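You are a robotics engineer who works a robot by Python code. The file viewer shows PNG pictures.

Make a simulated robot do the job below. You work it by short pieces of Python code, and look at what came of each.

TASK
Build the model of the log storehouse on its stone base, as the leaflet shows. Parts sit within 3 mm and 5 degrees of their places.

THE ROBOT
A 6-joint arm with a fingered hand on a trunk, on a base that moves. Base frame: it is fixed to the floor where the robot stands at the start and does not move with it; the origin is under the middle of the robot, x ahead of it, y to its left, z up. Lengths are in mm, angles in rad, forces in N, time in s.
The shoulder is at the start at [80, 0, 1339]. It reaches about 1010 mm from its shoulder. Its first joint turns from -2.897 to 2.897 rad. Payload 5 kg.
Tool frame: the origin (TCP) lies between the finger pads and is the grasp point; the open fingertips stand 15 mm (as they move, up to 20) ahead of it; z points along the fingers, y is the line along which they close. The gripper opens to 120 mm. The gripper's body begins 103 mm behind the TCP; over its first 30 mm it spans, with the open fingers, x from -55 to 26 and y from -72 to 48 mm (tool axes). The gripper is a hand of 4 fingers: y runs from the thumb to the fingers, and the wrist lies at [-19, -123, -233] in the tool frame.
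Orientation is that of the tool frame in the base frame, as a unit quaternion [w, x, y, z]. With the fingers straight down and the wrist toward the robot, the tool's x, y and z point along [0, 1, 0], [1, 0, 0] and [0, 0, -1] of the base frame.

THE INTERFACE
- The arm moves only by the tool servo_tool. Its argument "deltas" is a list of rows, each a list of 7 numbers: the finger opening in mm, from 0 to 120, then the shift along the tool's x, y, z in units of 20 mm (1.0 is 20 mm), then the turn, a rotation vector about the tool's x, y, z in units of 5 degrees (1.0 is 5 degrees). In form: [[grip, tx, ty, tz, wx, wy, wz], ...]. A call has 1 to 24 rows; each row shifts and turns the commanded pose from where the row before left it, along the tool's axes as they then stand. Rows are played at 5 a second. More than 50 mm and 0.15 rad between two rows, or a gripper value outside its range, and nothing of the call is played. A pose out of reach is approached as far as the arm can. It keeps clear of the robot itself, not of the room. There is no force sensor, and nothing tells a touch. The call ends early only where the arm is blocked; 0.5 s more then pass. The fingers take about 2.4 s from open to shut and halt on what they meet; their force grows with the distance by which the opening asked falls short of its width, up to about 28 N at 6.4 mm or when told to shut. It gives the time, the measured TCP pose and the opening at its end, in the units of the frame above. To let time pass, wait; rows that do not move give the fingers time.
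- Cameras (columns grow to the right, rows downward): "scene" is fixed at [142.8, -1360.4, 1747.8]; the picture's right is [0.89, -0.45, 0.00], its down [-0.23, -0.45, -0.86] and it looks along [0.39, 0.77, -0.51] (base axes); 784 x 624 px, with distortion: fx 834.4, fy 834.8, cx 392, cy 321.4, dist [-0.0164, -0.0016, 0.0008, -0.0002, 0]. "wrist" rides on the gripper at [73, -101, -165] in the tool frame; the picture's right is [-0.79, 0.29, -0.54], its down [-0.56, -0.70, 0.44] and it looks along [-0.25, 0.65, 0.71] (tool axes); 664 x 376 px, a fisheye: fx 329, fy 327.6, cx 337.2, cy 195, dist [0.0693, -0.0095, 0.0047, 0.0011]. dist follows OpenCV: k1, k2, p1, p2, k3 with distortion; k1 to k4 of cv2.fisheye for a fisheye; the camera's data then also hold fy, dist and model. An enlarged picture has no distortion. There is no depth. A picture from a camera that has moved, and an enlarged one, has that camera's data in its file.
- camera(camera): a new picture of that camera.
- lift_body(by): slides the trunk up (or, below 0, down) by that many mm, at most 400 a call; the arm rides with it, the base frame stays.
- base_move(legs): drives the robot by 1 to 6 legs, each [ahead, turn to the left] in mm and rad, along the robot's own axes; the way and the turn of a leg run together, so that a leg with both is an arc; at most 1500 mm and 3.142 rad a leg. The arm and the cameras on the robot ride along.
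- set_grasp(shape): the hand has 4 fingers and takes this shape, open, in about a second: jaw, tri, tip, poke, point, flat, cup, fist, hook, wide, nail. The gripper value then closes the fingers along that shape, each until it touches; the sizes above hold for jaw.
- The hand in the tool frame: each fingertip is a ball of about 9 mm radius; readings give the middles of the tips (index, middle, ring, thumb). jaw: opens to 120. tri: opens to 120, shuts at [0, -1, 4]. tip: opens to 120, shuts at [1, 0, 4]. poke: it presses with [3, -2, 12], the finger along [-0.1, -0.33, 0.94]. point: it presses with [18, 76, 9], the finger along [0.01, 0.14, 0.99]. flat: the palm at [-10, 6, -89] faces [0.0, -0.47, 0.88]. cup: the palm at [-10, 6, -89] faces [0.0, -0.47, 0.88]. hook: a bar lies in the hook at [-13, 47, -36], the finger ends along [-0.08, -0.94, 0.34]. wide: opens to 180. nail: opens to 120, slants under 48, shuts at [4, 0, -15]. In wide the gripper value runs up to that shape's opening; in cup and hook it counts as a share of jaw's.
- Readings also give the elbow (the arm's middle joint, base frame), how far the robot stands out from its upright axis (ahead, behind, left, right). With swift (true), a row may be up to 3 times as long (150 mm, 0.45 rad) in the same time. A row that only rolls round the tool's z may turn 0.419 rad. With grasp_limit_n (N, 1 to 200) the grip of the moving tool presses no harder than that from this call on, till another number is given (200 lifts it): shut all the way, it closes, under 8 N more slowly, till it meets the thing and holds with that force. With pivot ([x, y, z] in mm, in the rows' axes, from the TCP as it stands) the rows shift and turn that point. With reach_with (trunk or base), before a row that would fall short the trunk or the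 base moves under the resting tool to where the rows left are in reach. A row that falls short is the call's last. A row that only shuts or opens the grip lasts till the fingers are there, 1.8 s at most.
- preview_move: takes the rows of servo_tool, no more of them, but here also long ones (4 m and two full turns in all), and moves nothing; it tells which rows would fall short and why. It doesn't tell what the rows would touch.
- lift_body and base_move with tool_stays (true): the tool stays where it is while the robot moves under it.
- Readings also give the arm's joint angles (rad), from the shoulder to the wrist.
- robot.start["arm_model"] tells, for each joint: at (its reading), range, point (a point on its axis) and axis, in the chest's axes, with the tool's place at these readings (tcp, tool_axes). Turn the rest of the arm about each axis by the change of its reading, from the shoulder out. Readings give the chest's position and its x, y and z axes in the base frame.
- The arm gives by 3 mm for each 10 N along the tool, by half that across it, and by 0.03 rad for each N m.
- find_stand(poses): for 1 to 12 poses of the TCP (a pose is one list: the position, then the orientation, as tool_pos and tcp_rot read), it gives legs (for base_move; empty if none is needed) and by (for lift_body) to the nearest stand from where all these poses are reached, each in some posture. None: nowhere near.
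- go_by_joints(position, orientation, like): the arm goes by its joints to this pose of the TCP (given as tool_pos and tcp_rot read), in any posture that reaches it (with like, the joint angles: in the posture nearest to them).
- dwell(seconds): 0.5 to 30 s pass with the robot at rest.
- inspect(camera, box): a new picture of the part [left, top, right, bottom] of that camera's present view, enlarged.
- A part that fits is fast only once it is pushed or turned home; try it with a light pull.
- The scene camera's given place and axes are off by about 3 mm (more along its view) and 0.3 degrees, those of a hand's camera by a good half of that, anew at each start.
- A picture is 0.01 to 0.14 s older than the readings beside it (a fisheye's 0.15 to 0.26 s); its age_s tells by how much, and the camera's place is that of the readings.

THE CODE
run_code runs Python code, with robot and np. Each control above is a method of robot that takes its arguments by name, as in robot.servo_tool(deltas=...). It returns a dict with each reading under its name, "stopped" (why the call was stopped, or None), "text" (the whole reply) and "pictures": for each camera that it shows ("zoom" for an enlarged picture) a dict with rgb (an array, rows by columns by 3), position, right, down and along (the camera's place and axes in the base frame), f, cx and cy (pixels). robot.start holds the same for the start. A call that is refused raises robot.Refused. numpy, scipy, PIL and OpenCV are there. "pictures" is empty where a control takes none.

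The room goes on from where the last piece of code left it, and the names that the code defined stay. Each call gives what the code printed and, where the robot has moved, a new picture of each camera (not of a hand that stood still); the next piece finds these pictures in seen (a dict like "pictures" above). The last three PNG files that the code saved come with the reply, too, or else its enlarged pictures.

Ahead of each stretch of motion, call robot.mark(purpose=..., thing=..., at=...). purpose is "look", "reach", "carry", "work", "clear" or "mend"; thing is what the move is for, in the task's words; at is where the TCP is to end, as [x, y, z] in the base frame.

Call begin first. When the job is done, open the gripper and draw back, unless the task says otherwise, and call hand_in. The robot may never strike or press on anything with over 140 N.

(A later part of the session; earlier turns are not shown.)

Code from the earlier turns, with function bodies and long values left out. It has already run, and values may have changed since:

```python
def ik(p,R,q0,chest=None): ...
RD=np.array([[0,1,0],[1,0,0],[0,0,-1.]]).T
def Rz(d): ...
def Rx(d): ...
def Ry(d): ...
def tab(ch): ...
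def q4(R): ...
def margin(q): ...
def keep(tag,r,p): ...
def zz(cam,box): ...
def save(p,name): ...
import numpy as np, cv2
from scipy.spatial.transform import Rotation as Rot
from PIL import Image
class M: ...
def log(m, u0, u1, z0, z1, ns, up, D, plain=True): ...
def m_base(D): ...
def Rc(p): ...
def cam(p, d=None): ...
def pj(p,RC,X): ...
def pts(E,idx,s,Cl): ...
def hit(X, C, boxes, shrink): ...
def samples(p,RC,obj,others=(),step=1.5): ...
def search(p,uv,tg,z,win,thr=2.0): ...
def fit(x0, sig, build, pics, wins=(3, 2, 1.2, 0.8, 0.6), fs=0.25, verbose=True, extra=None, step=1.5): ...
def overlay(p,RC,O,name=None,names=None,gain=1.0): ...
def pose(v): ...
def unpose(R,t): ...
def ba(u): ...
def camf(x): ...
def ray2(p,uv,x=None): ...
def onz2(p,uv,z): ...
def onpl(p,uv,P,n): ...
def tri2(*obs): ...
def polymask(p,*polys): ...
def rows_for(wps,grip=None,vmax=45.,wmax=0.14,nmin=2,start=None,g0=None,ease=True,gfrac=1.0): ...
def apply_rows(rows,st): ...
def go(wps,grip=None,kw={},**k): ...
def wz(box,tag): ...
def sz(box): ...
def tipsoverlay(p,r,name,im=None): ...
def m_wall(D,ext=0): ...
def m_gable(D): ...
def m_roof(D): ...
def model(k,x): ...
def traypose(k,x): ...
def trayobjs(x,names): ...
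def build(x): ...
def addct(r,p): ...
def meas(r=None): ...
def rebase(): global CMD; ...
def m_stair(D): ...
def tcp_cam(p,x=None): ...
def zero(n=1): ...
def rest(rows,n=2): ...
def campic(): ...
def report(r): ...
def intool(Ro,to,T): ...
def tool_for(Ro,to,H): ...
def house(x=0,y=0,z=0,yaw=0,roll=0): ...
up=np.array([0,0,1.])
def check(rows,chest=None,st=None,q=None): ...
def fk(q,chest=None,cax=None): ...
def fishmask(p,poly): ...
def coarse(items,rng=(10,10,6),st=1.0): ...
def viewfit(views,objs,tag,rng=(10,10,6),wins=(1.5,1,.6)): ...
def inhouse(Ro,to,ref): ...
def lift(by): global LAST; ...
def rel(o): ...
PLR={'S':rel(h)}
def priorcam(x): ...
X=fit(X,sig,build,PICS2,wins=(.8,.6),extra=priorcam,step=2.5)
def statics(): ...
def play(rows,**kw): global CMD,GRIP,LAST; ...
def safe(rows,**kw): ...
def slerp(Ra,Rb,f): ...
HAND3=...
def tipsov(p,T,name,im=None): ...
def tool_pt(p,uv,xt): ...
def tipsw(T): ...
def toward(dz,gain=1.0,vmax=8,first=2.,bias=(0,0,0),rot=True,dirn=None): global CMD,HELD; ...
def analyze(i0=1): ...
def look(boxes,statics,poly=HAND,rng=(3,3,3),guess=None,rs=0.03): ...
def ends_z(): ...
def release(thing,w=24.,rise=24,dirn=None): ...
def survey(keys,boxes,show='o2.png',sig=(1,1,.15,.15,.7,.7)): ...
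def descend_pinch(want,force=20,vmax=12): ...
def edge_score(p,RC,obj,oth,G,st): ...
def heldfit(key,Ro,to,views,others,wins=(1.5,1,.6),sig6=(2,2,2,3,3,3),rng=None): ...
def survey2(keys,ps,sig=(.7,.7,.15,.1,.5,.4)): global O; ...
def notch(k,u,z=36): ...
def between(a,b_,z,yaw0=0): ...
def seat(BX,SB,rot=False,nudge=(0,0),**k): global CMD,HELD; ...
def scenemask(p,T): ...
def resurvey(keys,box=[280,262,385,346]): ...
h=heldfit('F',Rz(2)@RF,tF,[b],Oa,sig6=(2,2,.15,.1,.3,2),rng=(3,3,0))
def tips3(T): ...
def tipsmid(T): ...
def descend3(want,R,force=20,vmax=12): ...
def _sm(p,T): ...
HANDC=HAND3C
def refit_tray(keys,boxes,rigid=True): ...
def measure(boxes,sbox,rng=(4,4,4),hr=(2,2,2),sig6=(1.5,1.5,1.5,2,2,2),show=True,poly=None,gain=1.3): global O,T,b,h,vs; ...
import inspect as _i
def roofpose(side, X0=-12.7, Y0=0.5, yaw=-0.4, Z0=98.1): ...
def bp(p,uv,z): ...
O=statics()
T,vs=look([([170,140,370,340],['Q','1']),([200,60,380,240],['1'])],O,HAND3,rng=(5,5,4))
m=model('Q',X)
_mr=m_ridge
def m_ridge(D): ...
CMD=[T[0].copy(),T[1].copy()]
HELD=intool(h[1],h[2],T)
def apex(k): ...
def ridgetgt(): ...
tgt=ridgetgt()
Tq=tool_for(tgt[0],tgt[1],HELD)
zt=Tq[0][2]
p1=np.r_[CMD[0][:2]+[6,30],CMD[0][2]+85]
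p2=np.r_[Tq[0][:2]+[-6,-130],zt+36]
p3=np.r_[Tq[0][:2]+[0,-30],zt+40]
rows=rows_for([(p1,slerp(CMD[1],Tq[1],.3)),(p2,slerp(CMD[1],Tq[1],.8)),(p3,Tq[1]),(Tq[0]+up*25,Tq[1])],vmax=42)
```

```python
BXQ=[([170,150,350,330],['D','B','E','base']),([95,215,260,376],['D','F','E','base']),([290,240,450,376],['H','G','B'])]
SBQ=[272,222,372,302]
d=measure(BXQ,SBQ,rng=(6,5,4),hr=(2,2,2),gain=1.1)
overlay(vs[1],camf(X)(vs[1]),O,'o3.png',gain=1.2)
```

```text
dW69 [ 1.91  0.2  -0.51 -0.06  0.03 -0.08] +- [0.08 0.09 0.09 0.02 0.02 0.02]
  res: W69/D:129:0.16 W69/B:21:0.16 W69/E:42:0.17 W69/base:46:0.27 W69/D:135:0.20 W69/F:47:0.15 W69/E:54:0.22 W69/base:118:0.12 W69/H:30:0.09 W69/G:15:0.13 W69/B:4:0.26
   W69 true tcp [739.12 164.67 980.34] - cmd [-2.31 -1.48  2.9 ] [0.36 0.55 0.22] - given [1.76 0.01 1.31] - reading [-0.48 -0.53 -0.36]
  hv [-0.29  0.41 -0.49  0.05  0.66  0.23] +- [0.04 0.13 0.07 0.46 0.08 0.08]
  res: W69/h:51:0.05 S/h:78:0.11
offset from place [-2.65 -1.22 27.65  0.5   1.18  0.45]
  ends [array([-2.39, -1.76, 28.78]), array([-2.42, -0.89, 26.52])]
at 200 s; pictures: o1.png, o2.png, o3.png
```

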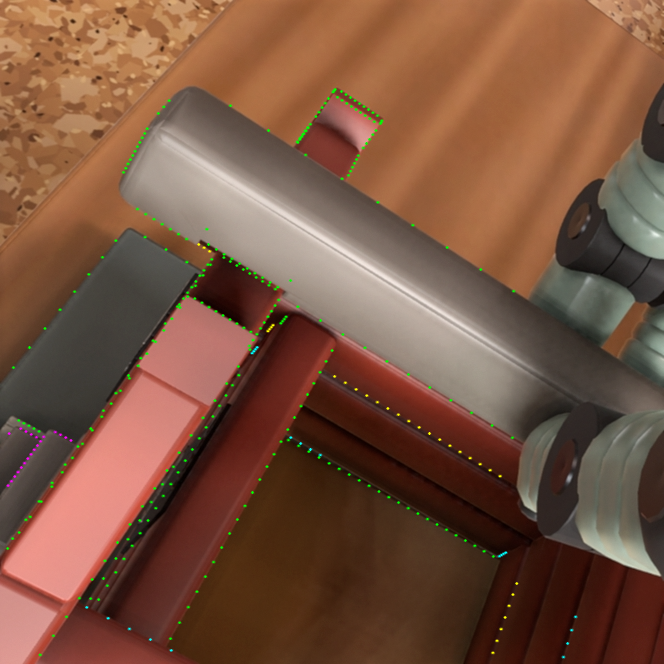

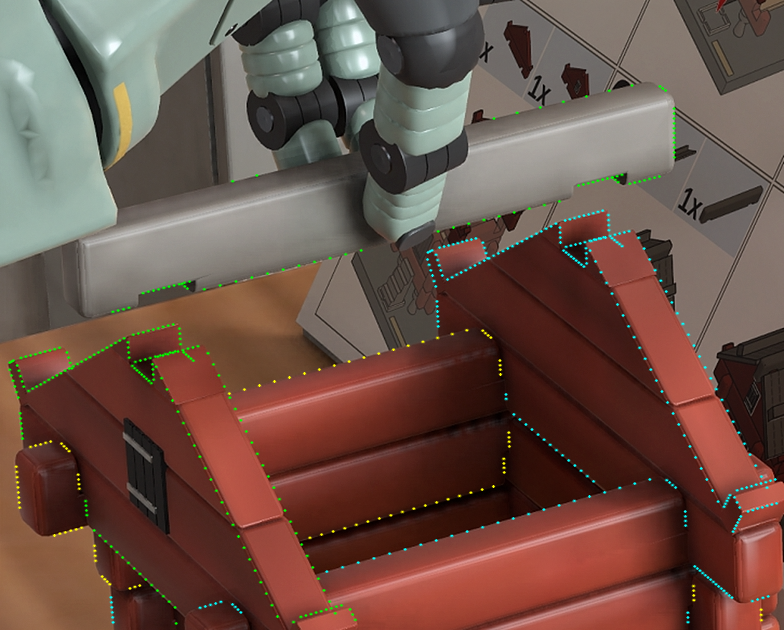

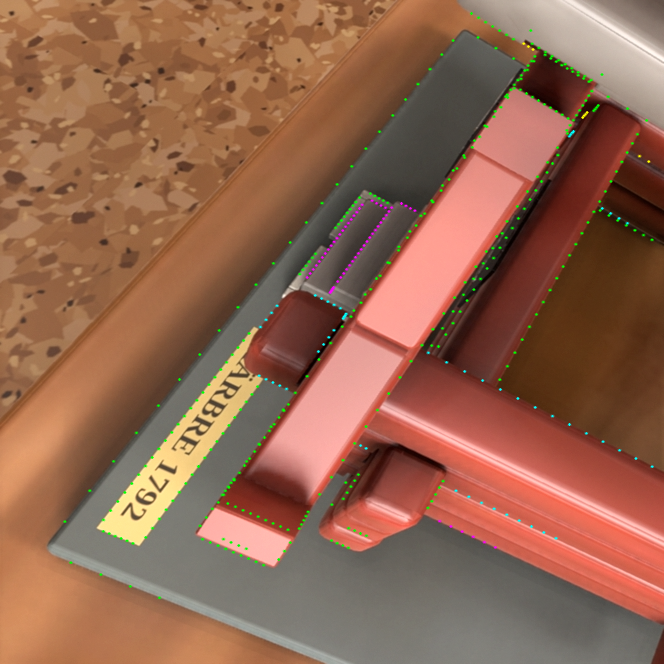

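```python
resurvey(['D','H'],box=[270,245,385,337])
tgt=ridgetgt();print('target',rel(('x',)+tuple(tgt)))
toward(12,vmax=6,first=4)
d=measure(BXQ,SBQ,rng=(2,2,3),hr=None,sig6=(1,1,1.5,1,1.5,1),gain=1.1)
```

```text
D at [-80.34   0.82  98.17] angles [-0.27  0.13  0.04]
  H at [54.55  0.31 98.19] angles [-0.6  -0.01 -0.05]
target (array([[ 0., -1.,  0.],
       [ 1.,  0.,  0.],
       [ 0.,  0.,  1.]]), array([-12.82,   0.57, 163.56]))
t 201.3 stopped None cam tcp [740.46 167.34 962.79] err [-0.69  1.05 -1.79] rot err [ 0.23 -0.19 -0.01] read err [ 1.25  0.02 -0.69] 
  w 8.0 tips [[11.5, 13.3, 4.9], [-11.5, 14.2, 5.3], [-33.0, -4.9, -77.8], [-0.6, -14.1, 2.6]] q [-0.379, 0.293, 0.0, 1.536, 0.668, -1.585, -1.204] chest [226.4, -135.4, 1518.3]
  dW70 [ 1.36  1.42 -1.09 -0.01  0.04 -0.05] +- [0.08 0.08 0.08 0.02 0.02 0.01]
  res: W70/D:146:0.13 W70/B:17:0.18 W70/E:28:0.14 W70/base:32:0.31 W70/D:139:0.12 W70/F:49:0.12 W70/E:43:0.19 W70/base:109:0.09 W70/H:27:0.05 W70/G:14:0.14 W70/B:5:0.28
   W70 true tcp [742.29 166.12 963.7 ] - cmd [ 1.13 -0.16 -0.88] [ 0.23 -0.25 -0.  ] - given [ 1.82 -1.22  0.91] - reading [-0.11 -0.18 -0.2 ]
  hv [-0.02  0.18  0.5   0.25  0.12  0.42] +- [0.04 0.12 0.07 0.44 0.07 0.07]
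  res: W70/h:51:0.06 S/h:88:0.08
offset from place [ 1.21  0.01 11.62  0.47 -0.16  0.42]
  ends [array([ 1.18, -0.5 , 11.46]), array([ 1.18,  0.31, 11.78])]
at 201 s; pictures: scene, wrist, o1.png, o2.png
```

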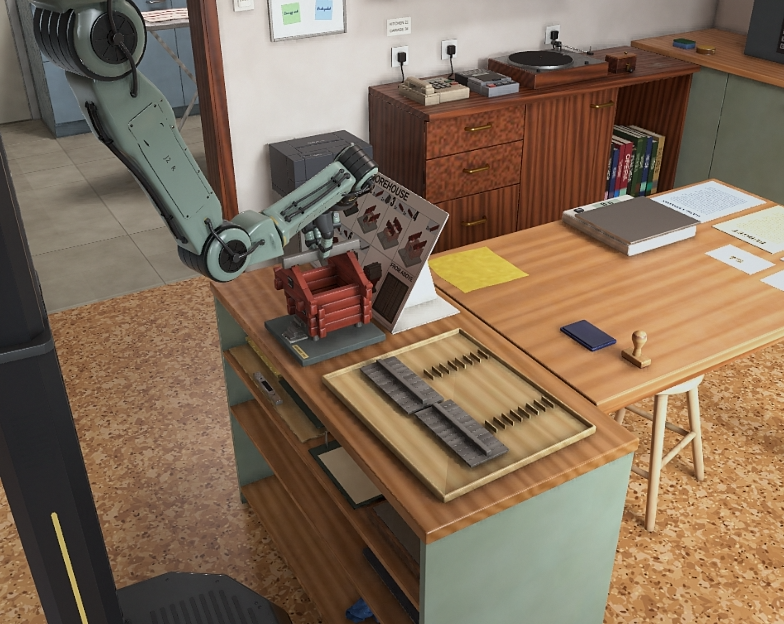

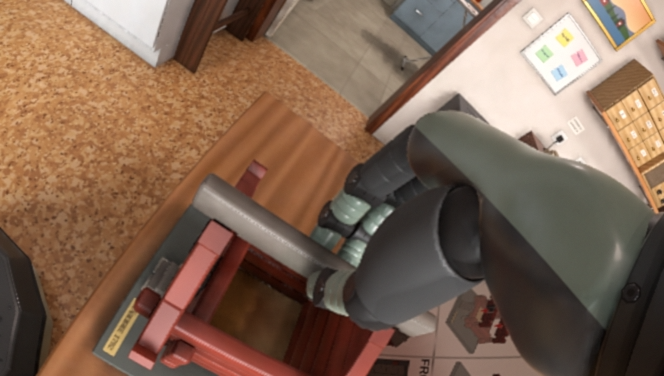

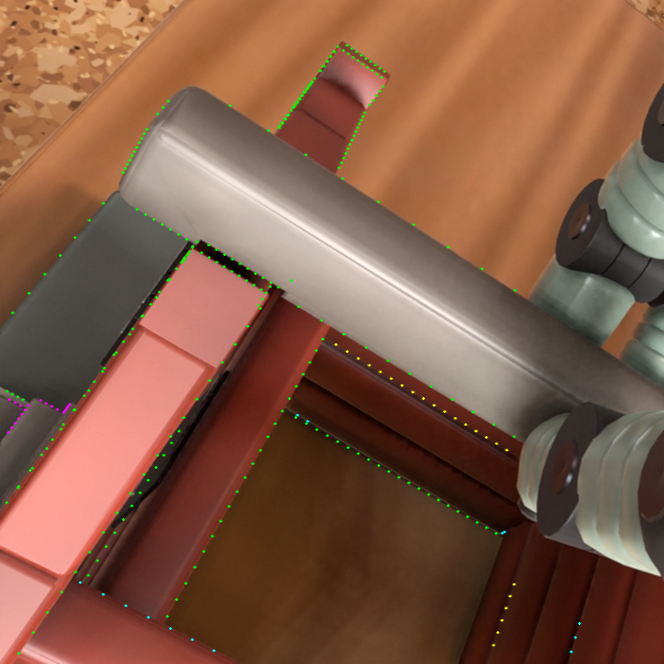

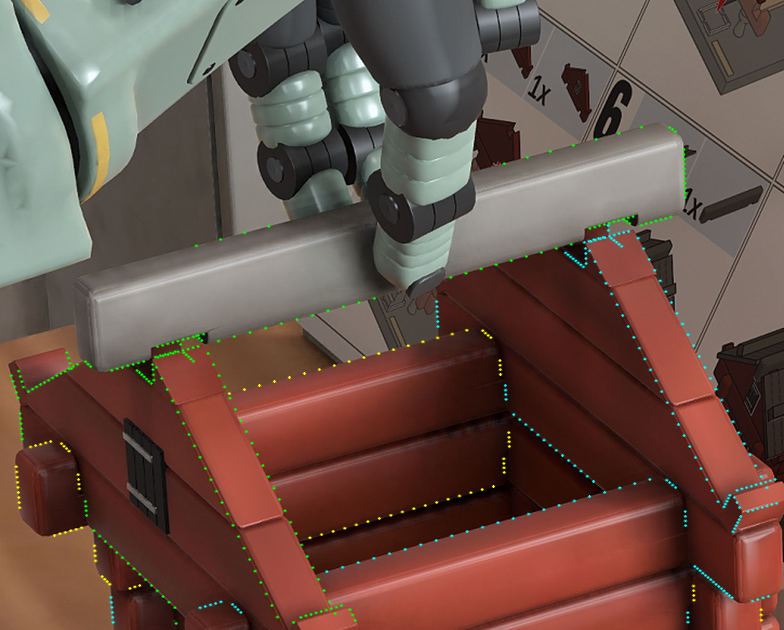

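```python
toward(5.8,vmax=2.6,first=1.2,rot=True)
d=measure(BXQ,SBQ,rng=(2,2,3),hr=None,sig6=(1,1,1.5,1,1.5,1),gain=1.1)
```

```text
t 202.4 stopped None cam tcp [738.73 167.67 956.4 ] err [-2.39  1.47 -1.48] rot err [-0.06  0.21 -0.1 ] read err [ 0.37  1.9  -1.08] 
  w 8.5 tips [[11.5, 13.3, 4.9], [-11.8, 12.3, 5.4], [-33.0, -4.9, -77.8], [-0.6, -14.1, 2.6]] q [-0.386, 0.291, 0.0, 1.524, 0.658, -1.571, -1.199] chest [226.4, -135.5, 1518.3]
  dW71 [ 2.29  1.2  -0.56  0.01  0.08 -0.05] +- [0.08 0.08 0.08 0.02 0.02 0.01]
  res: W71/D:148:0.09 W71/B:17:0.19 W71/E:26:0.09 W71/base:31:0.41 W71/D:129:0.12 W71/F:47:0.12 W71/E:39:0.16 W71/base:106:0.16 W71/H:28:0.14 W71/G:13:0.11 W71/B:2:0.13
   W71 true tcp [741.33 167.34 957.67] - cmd [ 0.2   1.14 -0.21] [-0.02  0.12 -0.1 ] - given [ 2.59 -0.34  1.27] - reading [-0.17 -0.76  0.87]
  hv [-0.49 -0.5  -0.01 -2.18  0.22 -0.06] +- [0.04 0.12 0.08 0.49 0.07 0.08]
  res: W71/h:48:0.05 S/h:71:0.07
offset from place [-0.28  0.65  5.58 -2.16  0.51 -0.16]
  ends [array([-0.17,  1.27,  6.06]), array([-0.18,  0.94,  5.09])]
at 202 s; pictures: scene, wrist, o1.png, o2.png
```

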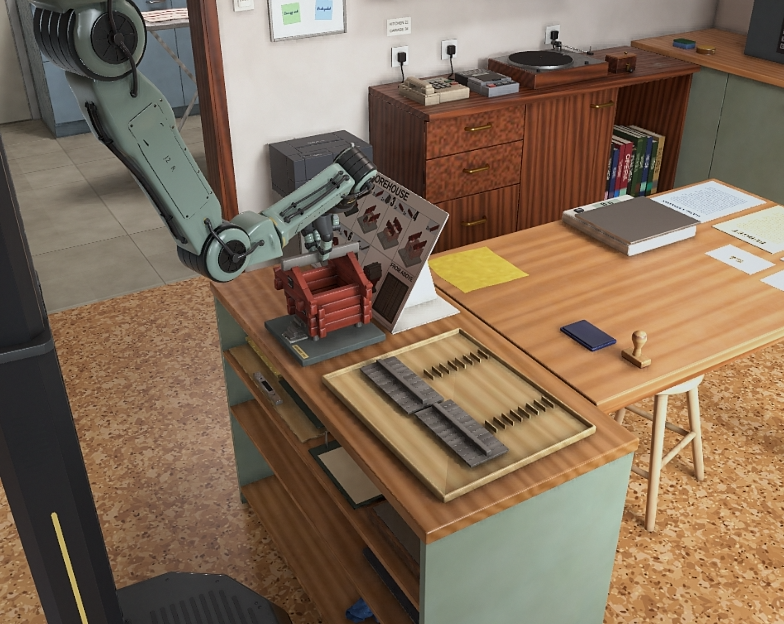

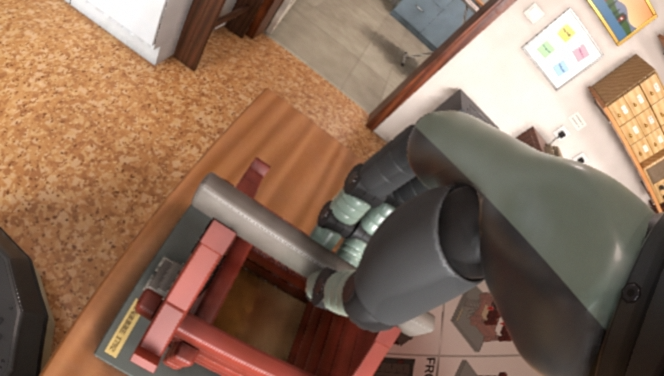

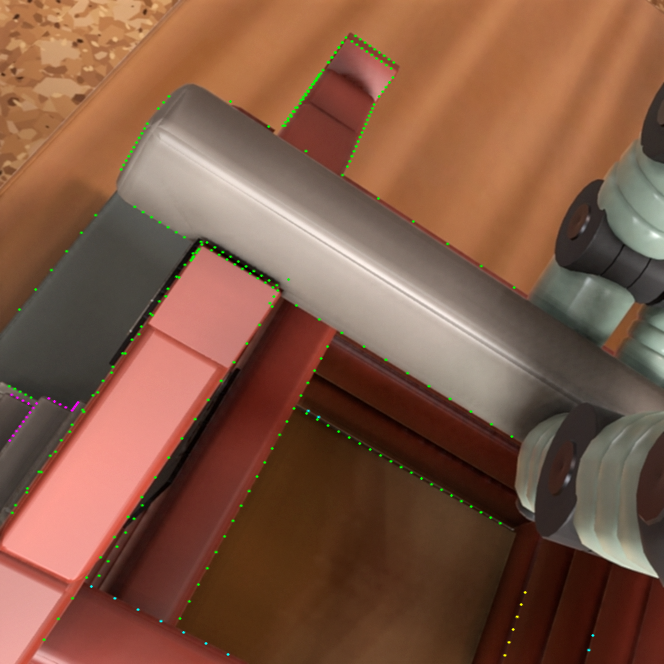

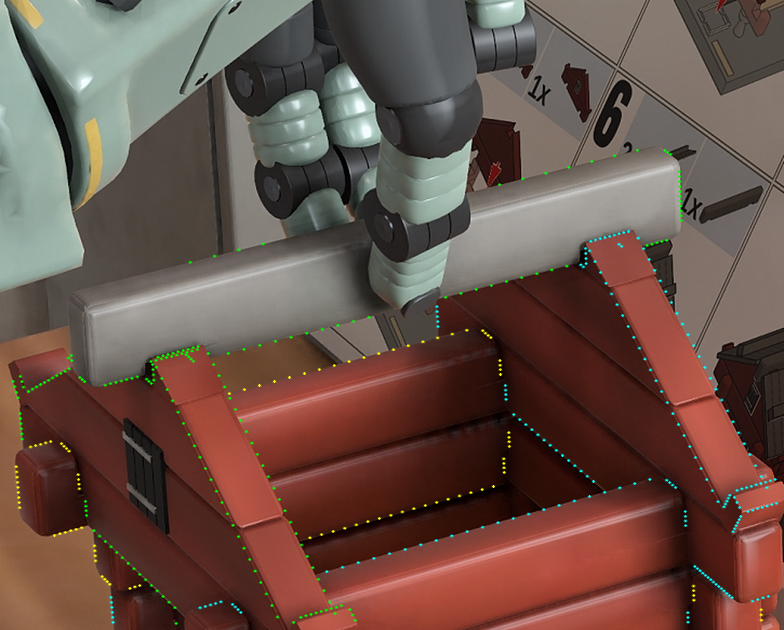

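```python
CMD=[T[0].copy(),T[1].copy()];HELD=intool(h[1],h[2],T)
play(rest(rows_for([(CMD[0]-up*(d[2]-.1)+house()[0]@np.r_[.2,-.6,0],CMD[1])],vmax=2.8,ease=False)))
d=measure(BXQ,SBQ,rng=(2,2,3),hr=None,sig6=(1,1,1.5,1,1.5,1),gain=1.1)
```

```text
t 203.3 stopped None cam tcp [740.1  167.62 951.44] err [-1.48  0.87 -0.75] rot err [-0.01  0.09  0.16] read err [ 0.03  0.25 -0.48] 
  w 8.5 tips [[11.5, 13.3, 4.9], [-11.8, 12.3, 5.4], [-33.0, -4.9, -77.8], [-0.6, -14.1, 2.6]] q [-0.384, 0.29, 0.0, 1.508, 0.66, -1.559, -1.21] chest [226.3, -135.5, 1518.3]
  dW72 [ 0.44  1.23 -0.67 -0.06  0.12  0.03] +- [0.07 0.08 0.07 0.02 0.02 0.01]
  res: W72/D:154:0.14 W72/B:17:0.24 W72/E:24:0.07 W72/base:31:0.35 W72/D:129:0.16 W72/F:47:0.13 W72/E:39:0.12 W72/base:105:0.12 W72/H:26:0.13 W72/G:12:0.11
   W72 true tcp [741.46 166.46 951.71] - cmd [-0.11 -0.29 -0.48] [0.02 0.01 0.05] - given [ 1.37 -1.16  0.27] - reading [-0.14 -0.54  0.01]
  hv [ 0.35 -0.33  0.85  2.15 -0.82 -0.37] +- [0.04 0.12 0.08 0.44 0.07 0.08]
  res: W72/h:41:0.04 S/h:65:0.04
offset from place [ 0.1  -0.58  0.47 -0.06 -0.45 -0.49]
  ends [array([ 0.01, -0.1 ,  0.03]), array([ 0.  , -1.03,  0.9 ])]
at 203 s; pictures: scene, wrist, o1.png, o2.png
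```

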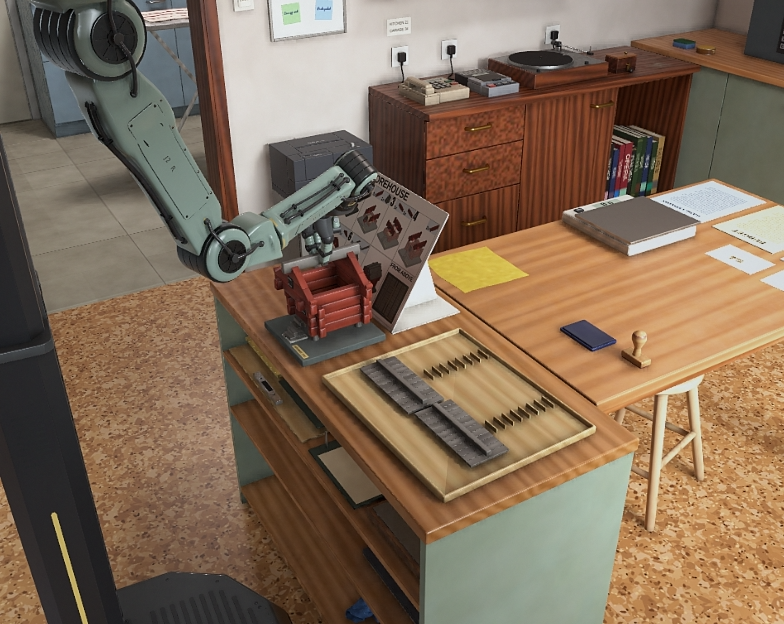

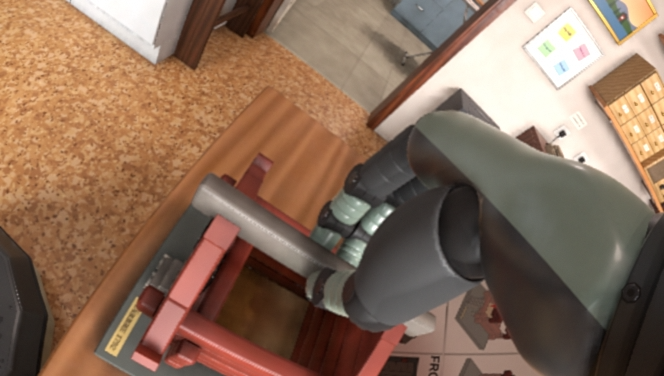

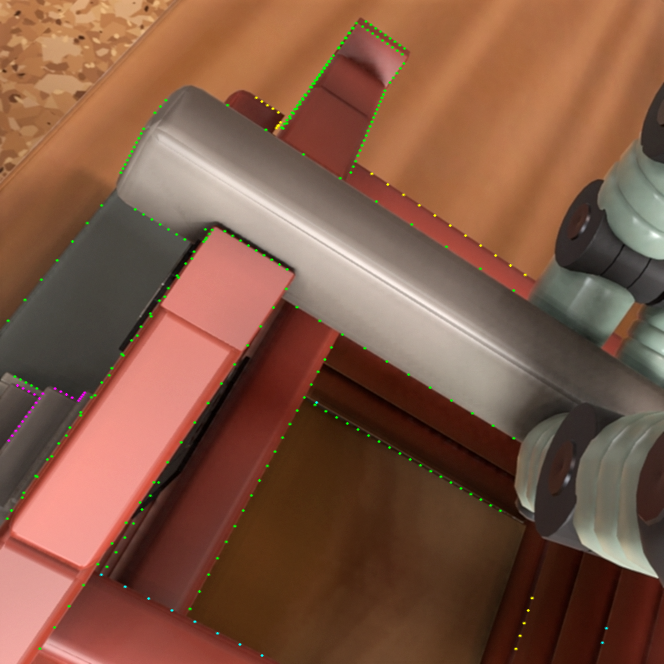

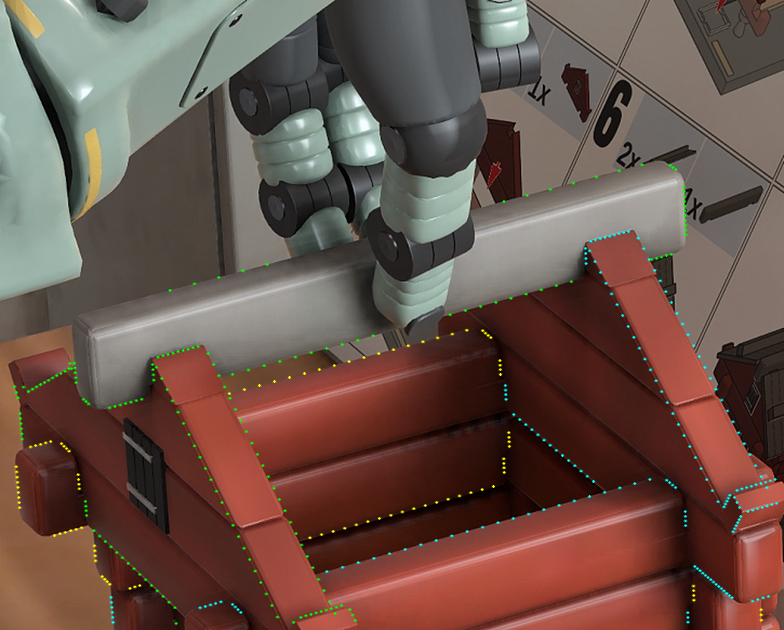

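```python
PLR['Q']=rel(h);O=statics()
CMD=[T[0].copy(),T[1].copy()]
play(release('ridge beam',w=24.,rise=28))
_,R1,t1=O['1'];RG3=R1@Ry(-1.0)@RD
hov=t1+R1@[0,0,42]
robot.mark(purpose='reach',thing='roof panel',at=(t1+up*15).tolist())
z0=CMD[0][2]
rows=rows_for([(CMD[0]+[2,-35,12],slerp(CMD[1],RG3,.08)),(np.array([768,10,z0-15]),slerp(CMD[1],RG3,.45)),(hov+[-4,18,50],slerp(CMD[1],RG3,.92)),(hov,RG3)],grip=25.,vmax=42)
safe(rest(rows))
T,vs=look([([150,120,370,340],['1']),([380,230,520,370],['1','2'])],O,HAND3,rng=(5,5,4))
overlay(vs[0],camf(X)(vs[0]),O,'o1.png',gain=1.1)
print((tips3(T)-t1)@R1, (tipsmid(T)-t1)@R1)
b=sz([365,335,435,391]);tipsov(b,T,'o2.png')
```

```text
t 205.3 stopped None cam tcp [739.32 166.39 979.34] err [-2.14 -0.08 -0.37] rot err [-0.02 -0.08 -0.04] read err [ 0.04  0.24 -0.11] 
  w 24.9 tips [[11.8, 20.9, 4.9], [-11.4, 21.6, 3.8], [-32.5, -7.6, -65.2], [0.6, -21.6, 2.7]] q [-0.382, 0.298, 0.0, 1.58, 0.66, -1.62, -1.162] chest [226.3, -135.6, 1518.3]
15 rows, margins [0.38, 0.4, 0.45, 0.49, 0.54, 0.61, 0.71, 0.8, 0.84, 0.89, 0.96, 1.05, 1.09, 1.09, 1.09]
t 208.4 stopped None cam tcp [ 794.12 -110.25  811.02] err [ 0.34 -0.47  2.31] rot err [-0.27 -0.48 -0.17] read err [ 0.91 -1.51  1.39] 
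  w 24.8 tips [[11.8, 20.9, 4.9], [-11.4, 21.6, 3.8], [-32.5, -7.6, -65.2], [0.6, -21.6, 2.7]] q [-0.017, -0.028, 0.0, 1.506, 0.084, -0.815, -0.143] chest [226.2, -135.7, 1518.3]
  dW73 [ 1.14  0.46  1.91  0.02 -0.03  0.  ] +- [0.13 0.12 0.11 0.03 0.02 0.02]
  res: W73/1:90:0.07 W73/1:7:0.13 W73/2:57:0.12
   W73 true tcp [ 795.57 -111.66  810.07] - cmd [ 1.78 -1.87  1.36] [-0.25 -0.48 -0.15] - given [ 1.44 -1.4  -0.95] - reading [ 0.87 -0.36 -0.03]
[[ 22.64   9.69  38.93]
 [ 23.26 -13.5   40.16]
 [-19.93  -1.39  40.11]] [ 1.51 -1.65 39.83]
at 208 s; pictures: scene, wrist, o1.png, o2.png
```

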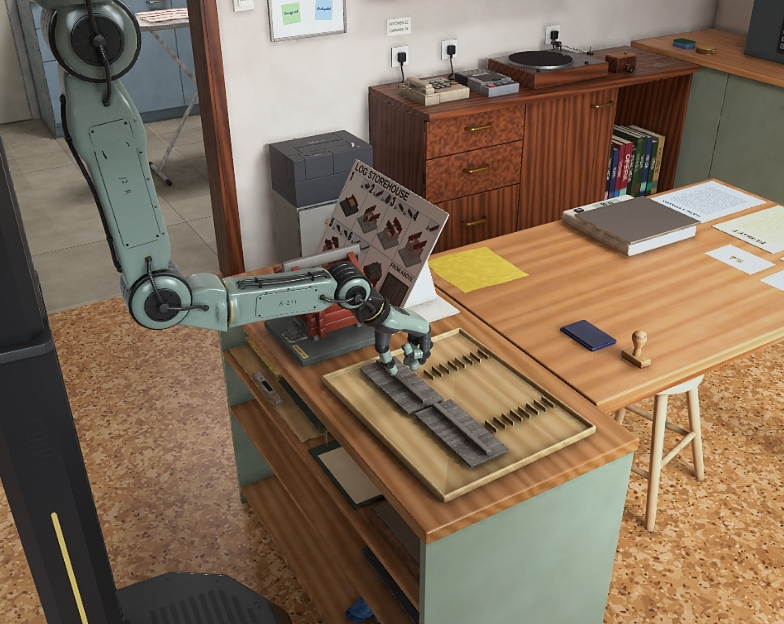

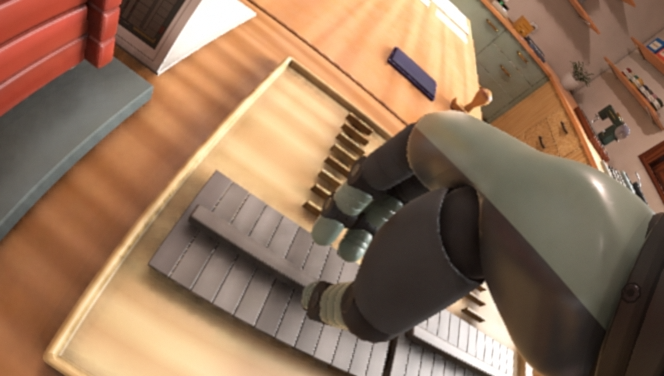

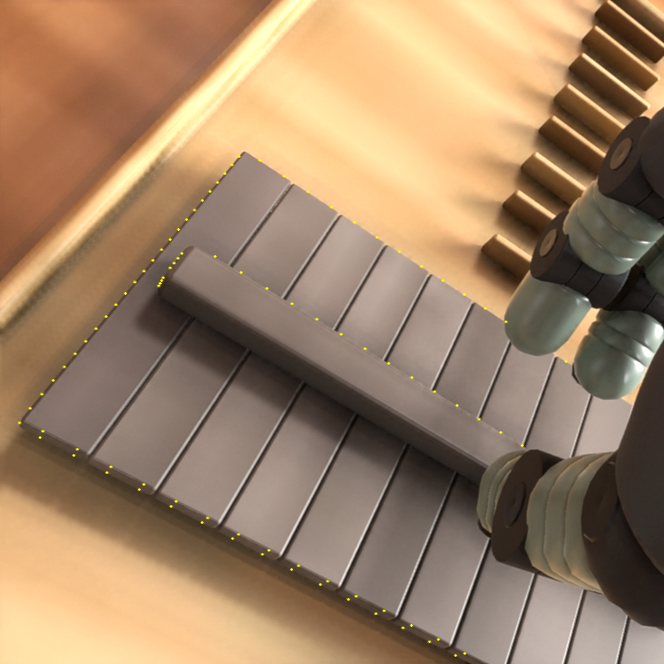

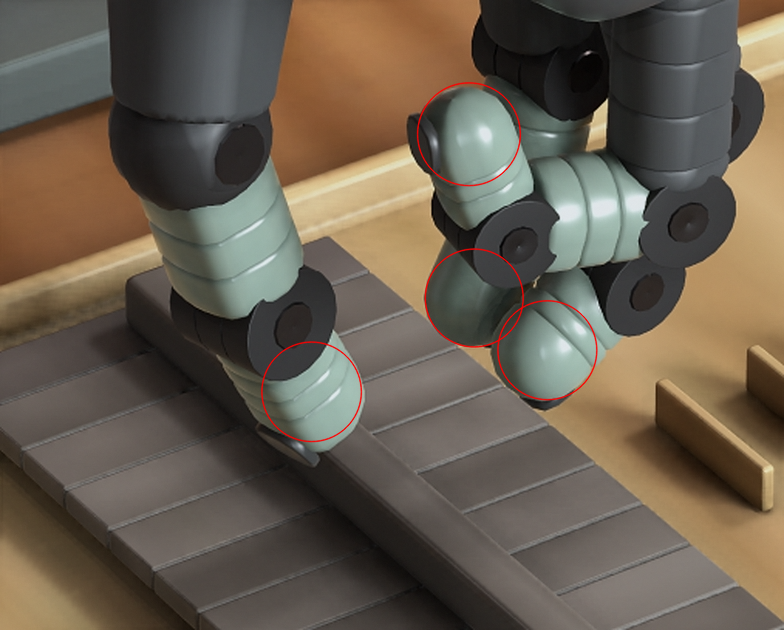

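```python
CMD=[T[0].copy(),T[1].copy()]
def descend_open(want,R,vmax=10):
    off=R@CMD[1].T@(tipsmid(CMD)-CMD[0]);pe=want-off
    return play(rest(rows_for([(np.r_[pe[:2],CMD[0][2]-6],R),(pe,R)],vmax=vmax)))
descend_open(t1+R1@[0,0,10.6],RG3)
T,vs=look([([150,120,370,340],['1']),([380,230,520,370],['1','2'])],O,HAND3,rng=(3,3,3))
overlay(vs[0],camf(X)(vs[0]),O,'o1.png',gain=1.1)
print((tips3(T)-t1)@R1, (tipsmid(T)-t1)@R1)
b=sz([365,345,435,401]);tipsov(b,T,'o2.png')
```

```text
t 210.3 stopped None cam tcp [ 793.88 -108.73  782.78] err [-0.06  1.44  1.95] rot err [-0.05  0.03 -0.07] read err [0.86 2.27 2.86] 
  w 22.8 tips [[11.8, 20.9, 4.9], [-11.4, 21.6, 3.8], [-32.5, -7.6, -65.2], [0.4, -22.4, 3.9]] q [-0.023, -0.007, 0.0, 1.401, 0.091, -0.74, -0.145] chest [226.1, -135.6, 1518.4]
  dW74 [ 0.48 -0.6   1.19  0.02  0.   -0.03] +- [0.13 0.11 0.1  0.03 0.03 0.02]
  res: W74/1:80:0.09 W74/1:13:0.08 W74/2:46:0.28
   W74 true tcp [ 795.31 -108.93  782.51] - cmd [1.37 1.25 1.68] [-0.06  0.02 -0.04] - given [ 1.43 -0.19 -0.27] - reading [ 0.51 -1.03 -1.19]
[[ 22.59  12.49  11.25]
 [ 23.25 -10.71  12.39]
 [-20.73   1.12  11.53]] [ 1.09  1.01 11.67]
at 210 s; pictures: scene, wrist, o1.png, o2.png
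```

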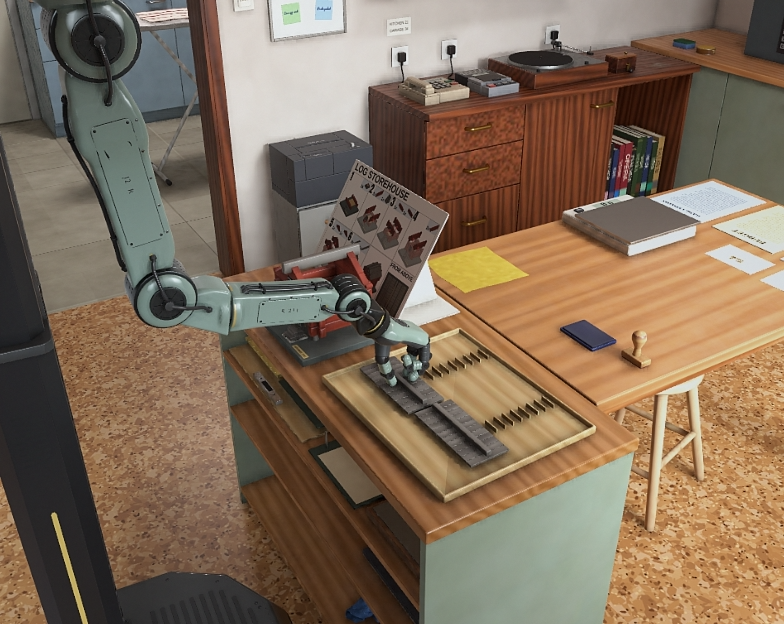

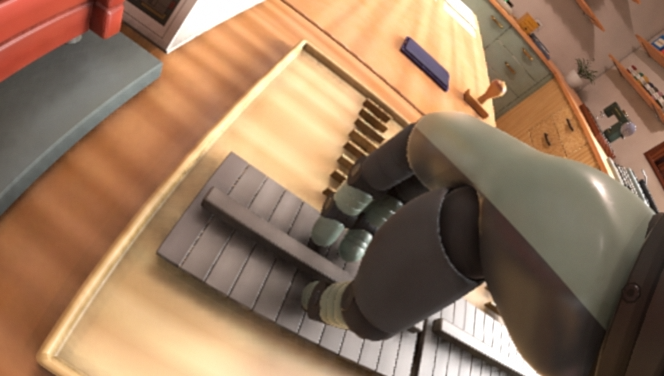

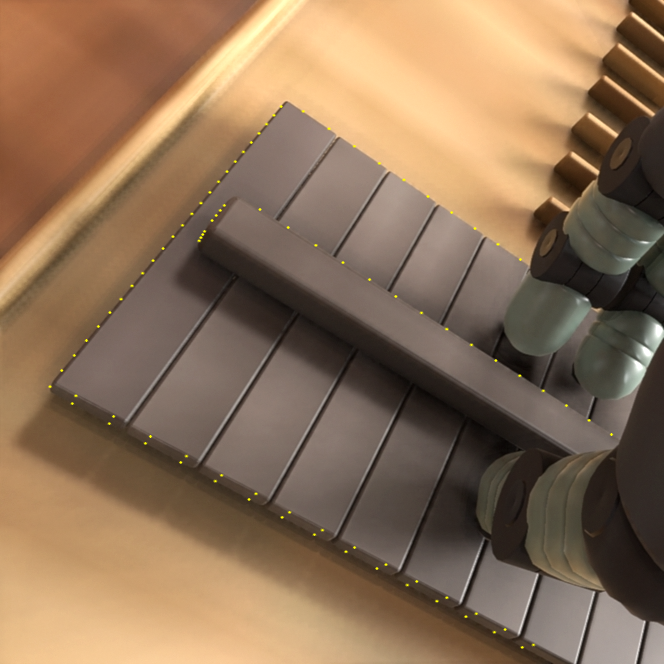

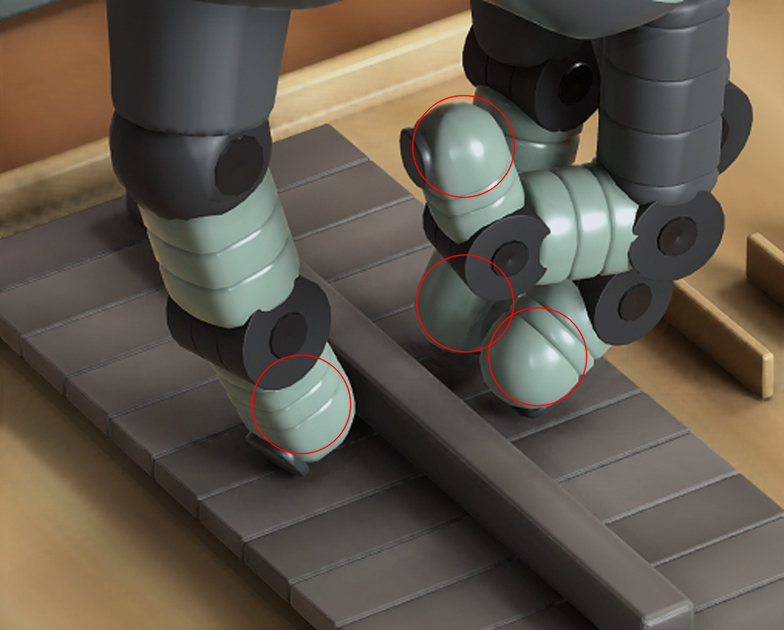

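```python
play(rest([[0.,0,0,0,0,0,0]],1),grasp_limit_n=12)
KEY='1';tgt=(R1,t1)
T,vs=look([([150,120,370,340],['1']),([380,230,520,370],['2'])],O,HANDC,rng=(3,3,3))
overlay(vs[0],camf(X)(vs[0]),O,'o1.png',gain=1.1)
print((tips3(T)-t1)@R1, (tipsmid(T)-t1)@R1)
b=sz([365,345,435,401]);tipsov(b,T,'o2.png')
```

```text
t 211.6 stopped None cam tcp [ 793.62 -108.8   782.17] err [-0.32  1.37  1.33] rot err [-0.02  0.08 -0.1 ] read err [-0.34  2.17  1.86] 
  w 6.9 tips [[12.5, 11.8, 5.3], [-11.0, 13.5, 5.2], [-32.3, -7.9, -69.6], [-0.6, -13.1, 2.5]] q [-0.023, -0.007, 0.0, 1.401, 0.091, -0.74, -0.145] chest [226.4, -135.7, 1518.3]
  dW75 [ 0.66 -0.7   1.02  0.02  0.   -0.01] +- [0.14 0.12 0.11 0.03 0.03 0.02]
  res: W75/1:81:0.11 W75/2:45:0.07
   W75 true tcp [ 795.06 -109.03  782.16] - cmd [1.12 1.14 1.32] [-0.02  0.06 -0.08] - given [ 1.44 -0.23 -0.01] - reading [ 1.46 -1.03 -0.54]
[[ 13.24  13.11  10.34]
 [ 14.9  -10.39  10.47]
 [-11.72   0.05  12.74]] [ 1.17  0.7  11.57]
at 212 s; pictures: scene, wrist, o1.png, o2.png
```

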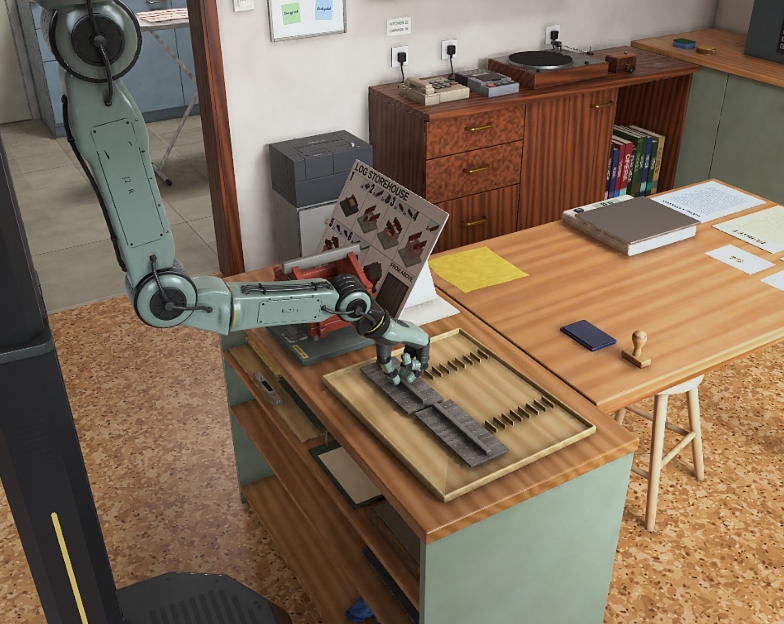

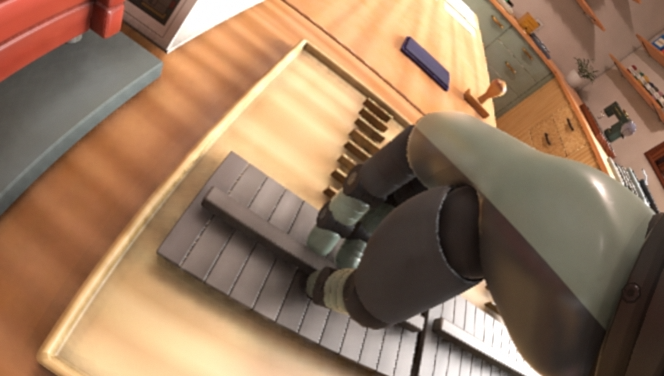

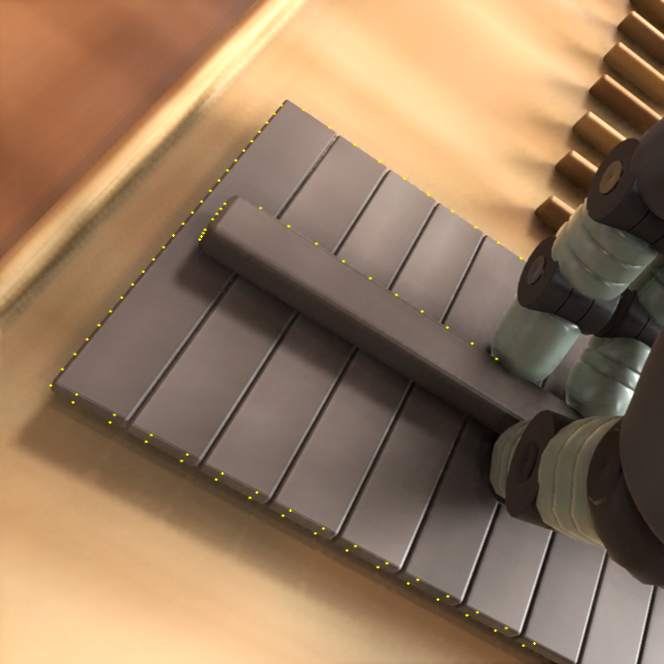

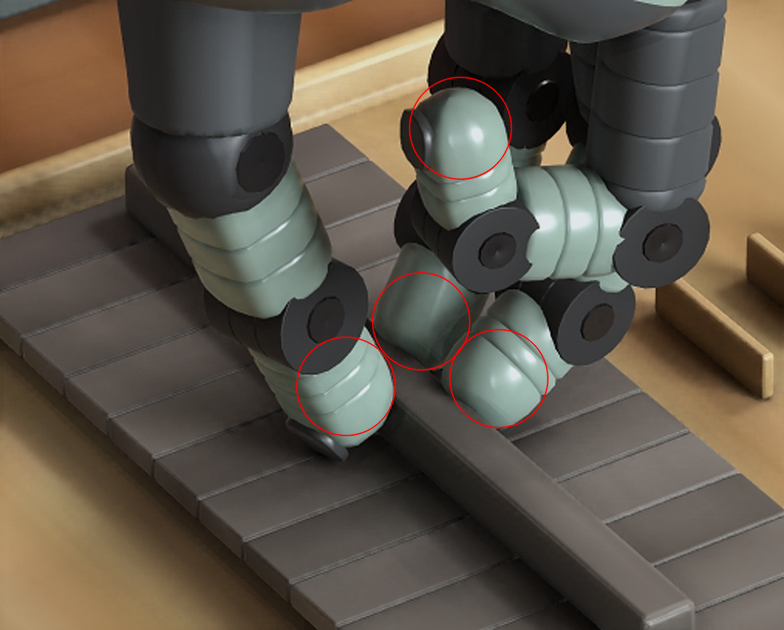

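```python
CMD=[T[0].copy(),T[1].copy()];HELD=intool(R1,t1,T)
def rooftgt(side,upslope=0.):
    (RH_,tH_),(RD_,tD_)=PLR['H'],PLR['D'];c=(tH_+tD_)/2;v=tH_-tD_;yaw=np.degrees(np.arctan2(v[1],v[0]))
    R_,t_=roofpose(side,c[0],c[1],yaw,c[2]);return R_,t_-side*upslope*R_[:,0]
tL=rooftgt(1);print(rel(('x',)+tuple(tL)))
Tq=tool_for(tL[0],tL[1],HELD)
robot.mark(purpose='carry',thing='roof panel',at=Tq[0].tolist())
play(rest(rows_for([(CMD[0]+up*24,CMD[1])],vmax=8,ease=False)))
d=measure([([150,120,370,340],[]),([380,230,520,370],['2']),([10,20,190,240],['base','C'])],[350,335,455,419],rng=(3,3,3),hr=(2,2,2),gain=1.1)
print((tips3(T)-h[2])@h[1]);H2=intool(h[1],h[2],T);print('in-hand change',H2[1]-HELD[1],np.degrees(Rot.from_matrix(H2[0]@HELD[0].T).as_rotvec()))
```

```text
(array([[ 0.  , -1.  ,  0.  ],
       [ 0.83,  0.  ,  0.55],
       [-0.55, -0.  ,  0.83]]), array([-12.7 ,  50.82, 154.19]))
t 212.8 stopped None cam tcp [ 792.88 -107.73  806.89] err [-2.18  1.3   0.73] rot err [-0.02 -0.03  0.01] read err [-2.46  2.33  0.34] 
  w 6.0 tips [[12.5, 11.8, 5.3], [-12.2, 13.5, 5.1], [-32.2, -4.9, -77.5], [-0.7, -14.3, 4.0]] q [-0.024, -0.024, 0.0, 1.494, 0.082, -0.812, -0.134] chest [226.5, -135.7, 1518.3]
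  dW76 [ 1.33 -0.54  1.04 -0.01  0.   -0.04] +- [0.21 0.16 0.11 0.03 0.03 0.01]
  res: W76/2:41:0.11 W76/base:46:0.08 W76/C:27:0.09
   W76 true tcp [ 794.4  -108.65  807.14] - cmd [-0.66  0.38  0.98] [-0.06 -0.02  0.03] - given [ 1.52 -0.91  0.25] - reading [ 1.8  -1.95  0.64]
  hv [-0.06  0.64  0.54  0.94 -0.42  0.53] +- [0.1  0.06 0.17 0.1  0.12 0.06]
  res: W76/h:83:0.11 S/h:128:0.08
offset from place [-0.41  0.28 23.53 -0.66 -0.54  0.55]
  ends [array([-1.05,  0.41, 22.88]), array([ 0.  ,  0.44, 24.17])]
[[ 13.26  13.    11.81]
 [ 14.69 -11.71  11.77]
 [-12.99   0.07  12.79]]
in-hand change [-0.14  0.18  1.46] [-0.52 -0.6  -0.53]
at 213 s; pictures: scene, wrist, o1.png, o2.png
```

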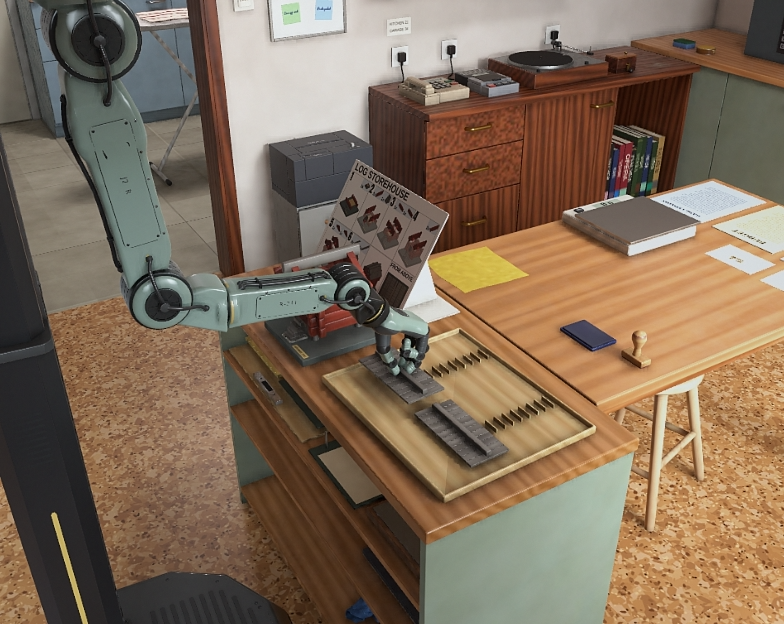

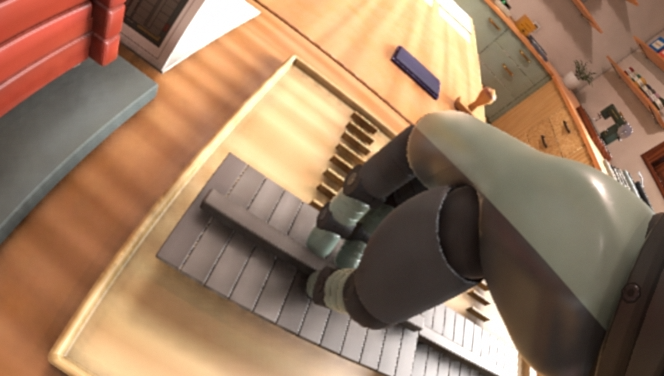

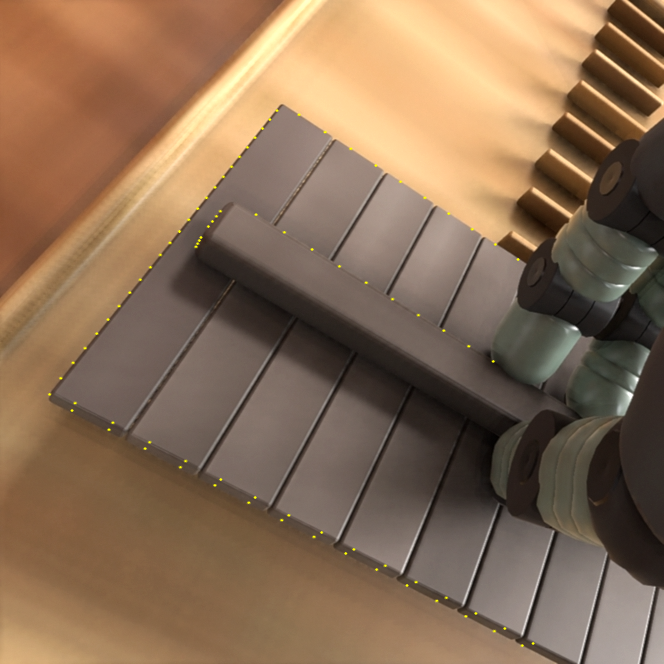

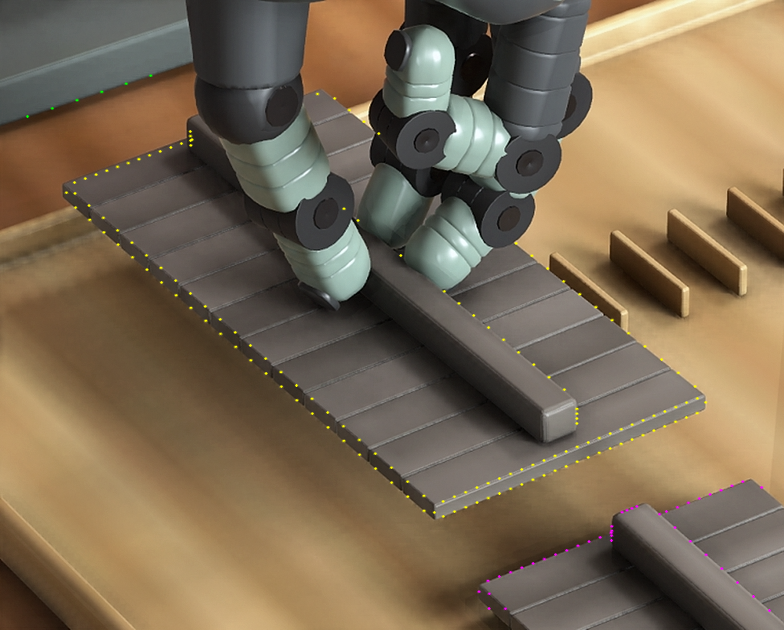

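```python
pA=wz([150,120,370,340],'tmp')
LAST=robot.dwell(seconds=2.0);report(LAST)
HELD=H2;CMD=[T[0].copy(),T[1].copy()]
d=measure([([150,120,370,340],[]),([380,230,520,370],['2']),([10,20,190,240],['base','C'])],[350,335,455,419],rng=(2,2,2),hr=None,gain=1.1,show=False)
print((tips3(T)-h[2])@h[1]);H3=intool(h[1],h[2],T);print('in-hand change',H3[1]-HELD[1],np.degrees(Rot.from_matrix(H3[0]@HELD[0].T).as_rotvec()))
a=pA['rgb'].mean(2);c=vs[0]['rgb'].mean(2);Image.fromarray(np.dstack([a,c,c]).clip(0,255).astype(np.uint8)).save('a.png')
```

```text
t 214.8 stopped None cam tcp [ 792.86 -107.65  806.78] err [-2.2   1.38  0.62] rot err [-0.03 -0.02  0.01] read err [-2.56  2.43  0.14] 
  w 6.0 tips [[12.5, 11.8, 5.3], [-12.2, 13.5, 5.1], [-32.2, -4.9, -77.5], [-0.7, -14.3, 4.0]] q [-0.024, -0.024, 0.0, 1.494, 0.082, -0.812, -0.134] chest [226.4, -135.6, 1518.3]
  dW77 [ 0.75 -0.3   1.23 -0.02  0.    0.  ] +- [0.21 0.16 0.1  0.03 0.03 0.01]
  res: W77/2:41:0.12 W77/base:46:0.07 W77/C:27:0.10
   W77 true tcp [ 794.11 -108.3   806.44] - cmd [-0.29  0.35 -0.7 ] [ 0.02  0.01 -0.03] - given [ 1.26 -0.65 -0.34] - reading [ 1.61 -1.7   0.14]
  hv [-0.25 -0.02  0.9   0.34  0.26  0.45] +- [0.06 0.05 0.08 0.05 0.1  0.04]
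  res: W77/h:83:0.07 S/h:146:0.07
offset from place [-0.92  0.66 23.72 -0.27 -0.31  0.97]
  ends [array([-1.91,  0.7 , 23.45]), array([-0.06,  0.74, 23.99])]
[[ 13.56  12.97  10.88]
 [ 14.8  -11.75  11.  ]
 [-12.79   0.25  11.84]]
in-hand change [ 0.   -0.23 -0.9 ] [ 0.22  0.37 -0.44]
at 215 s; pictures: scene, wrist, a.png
```

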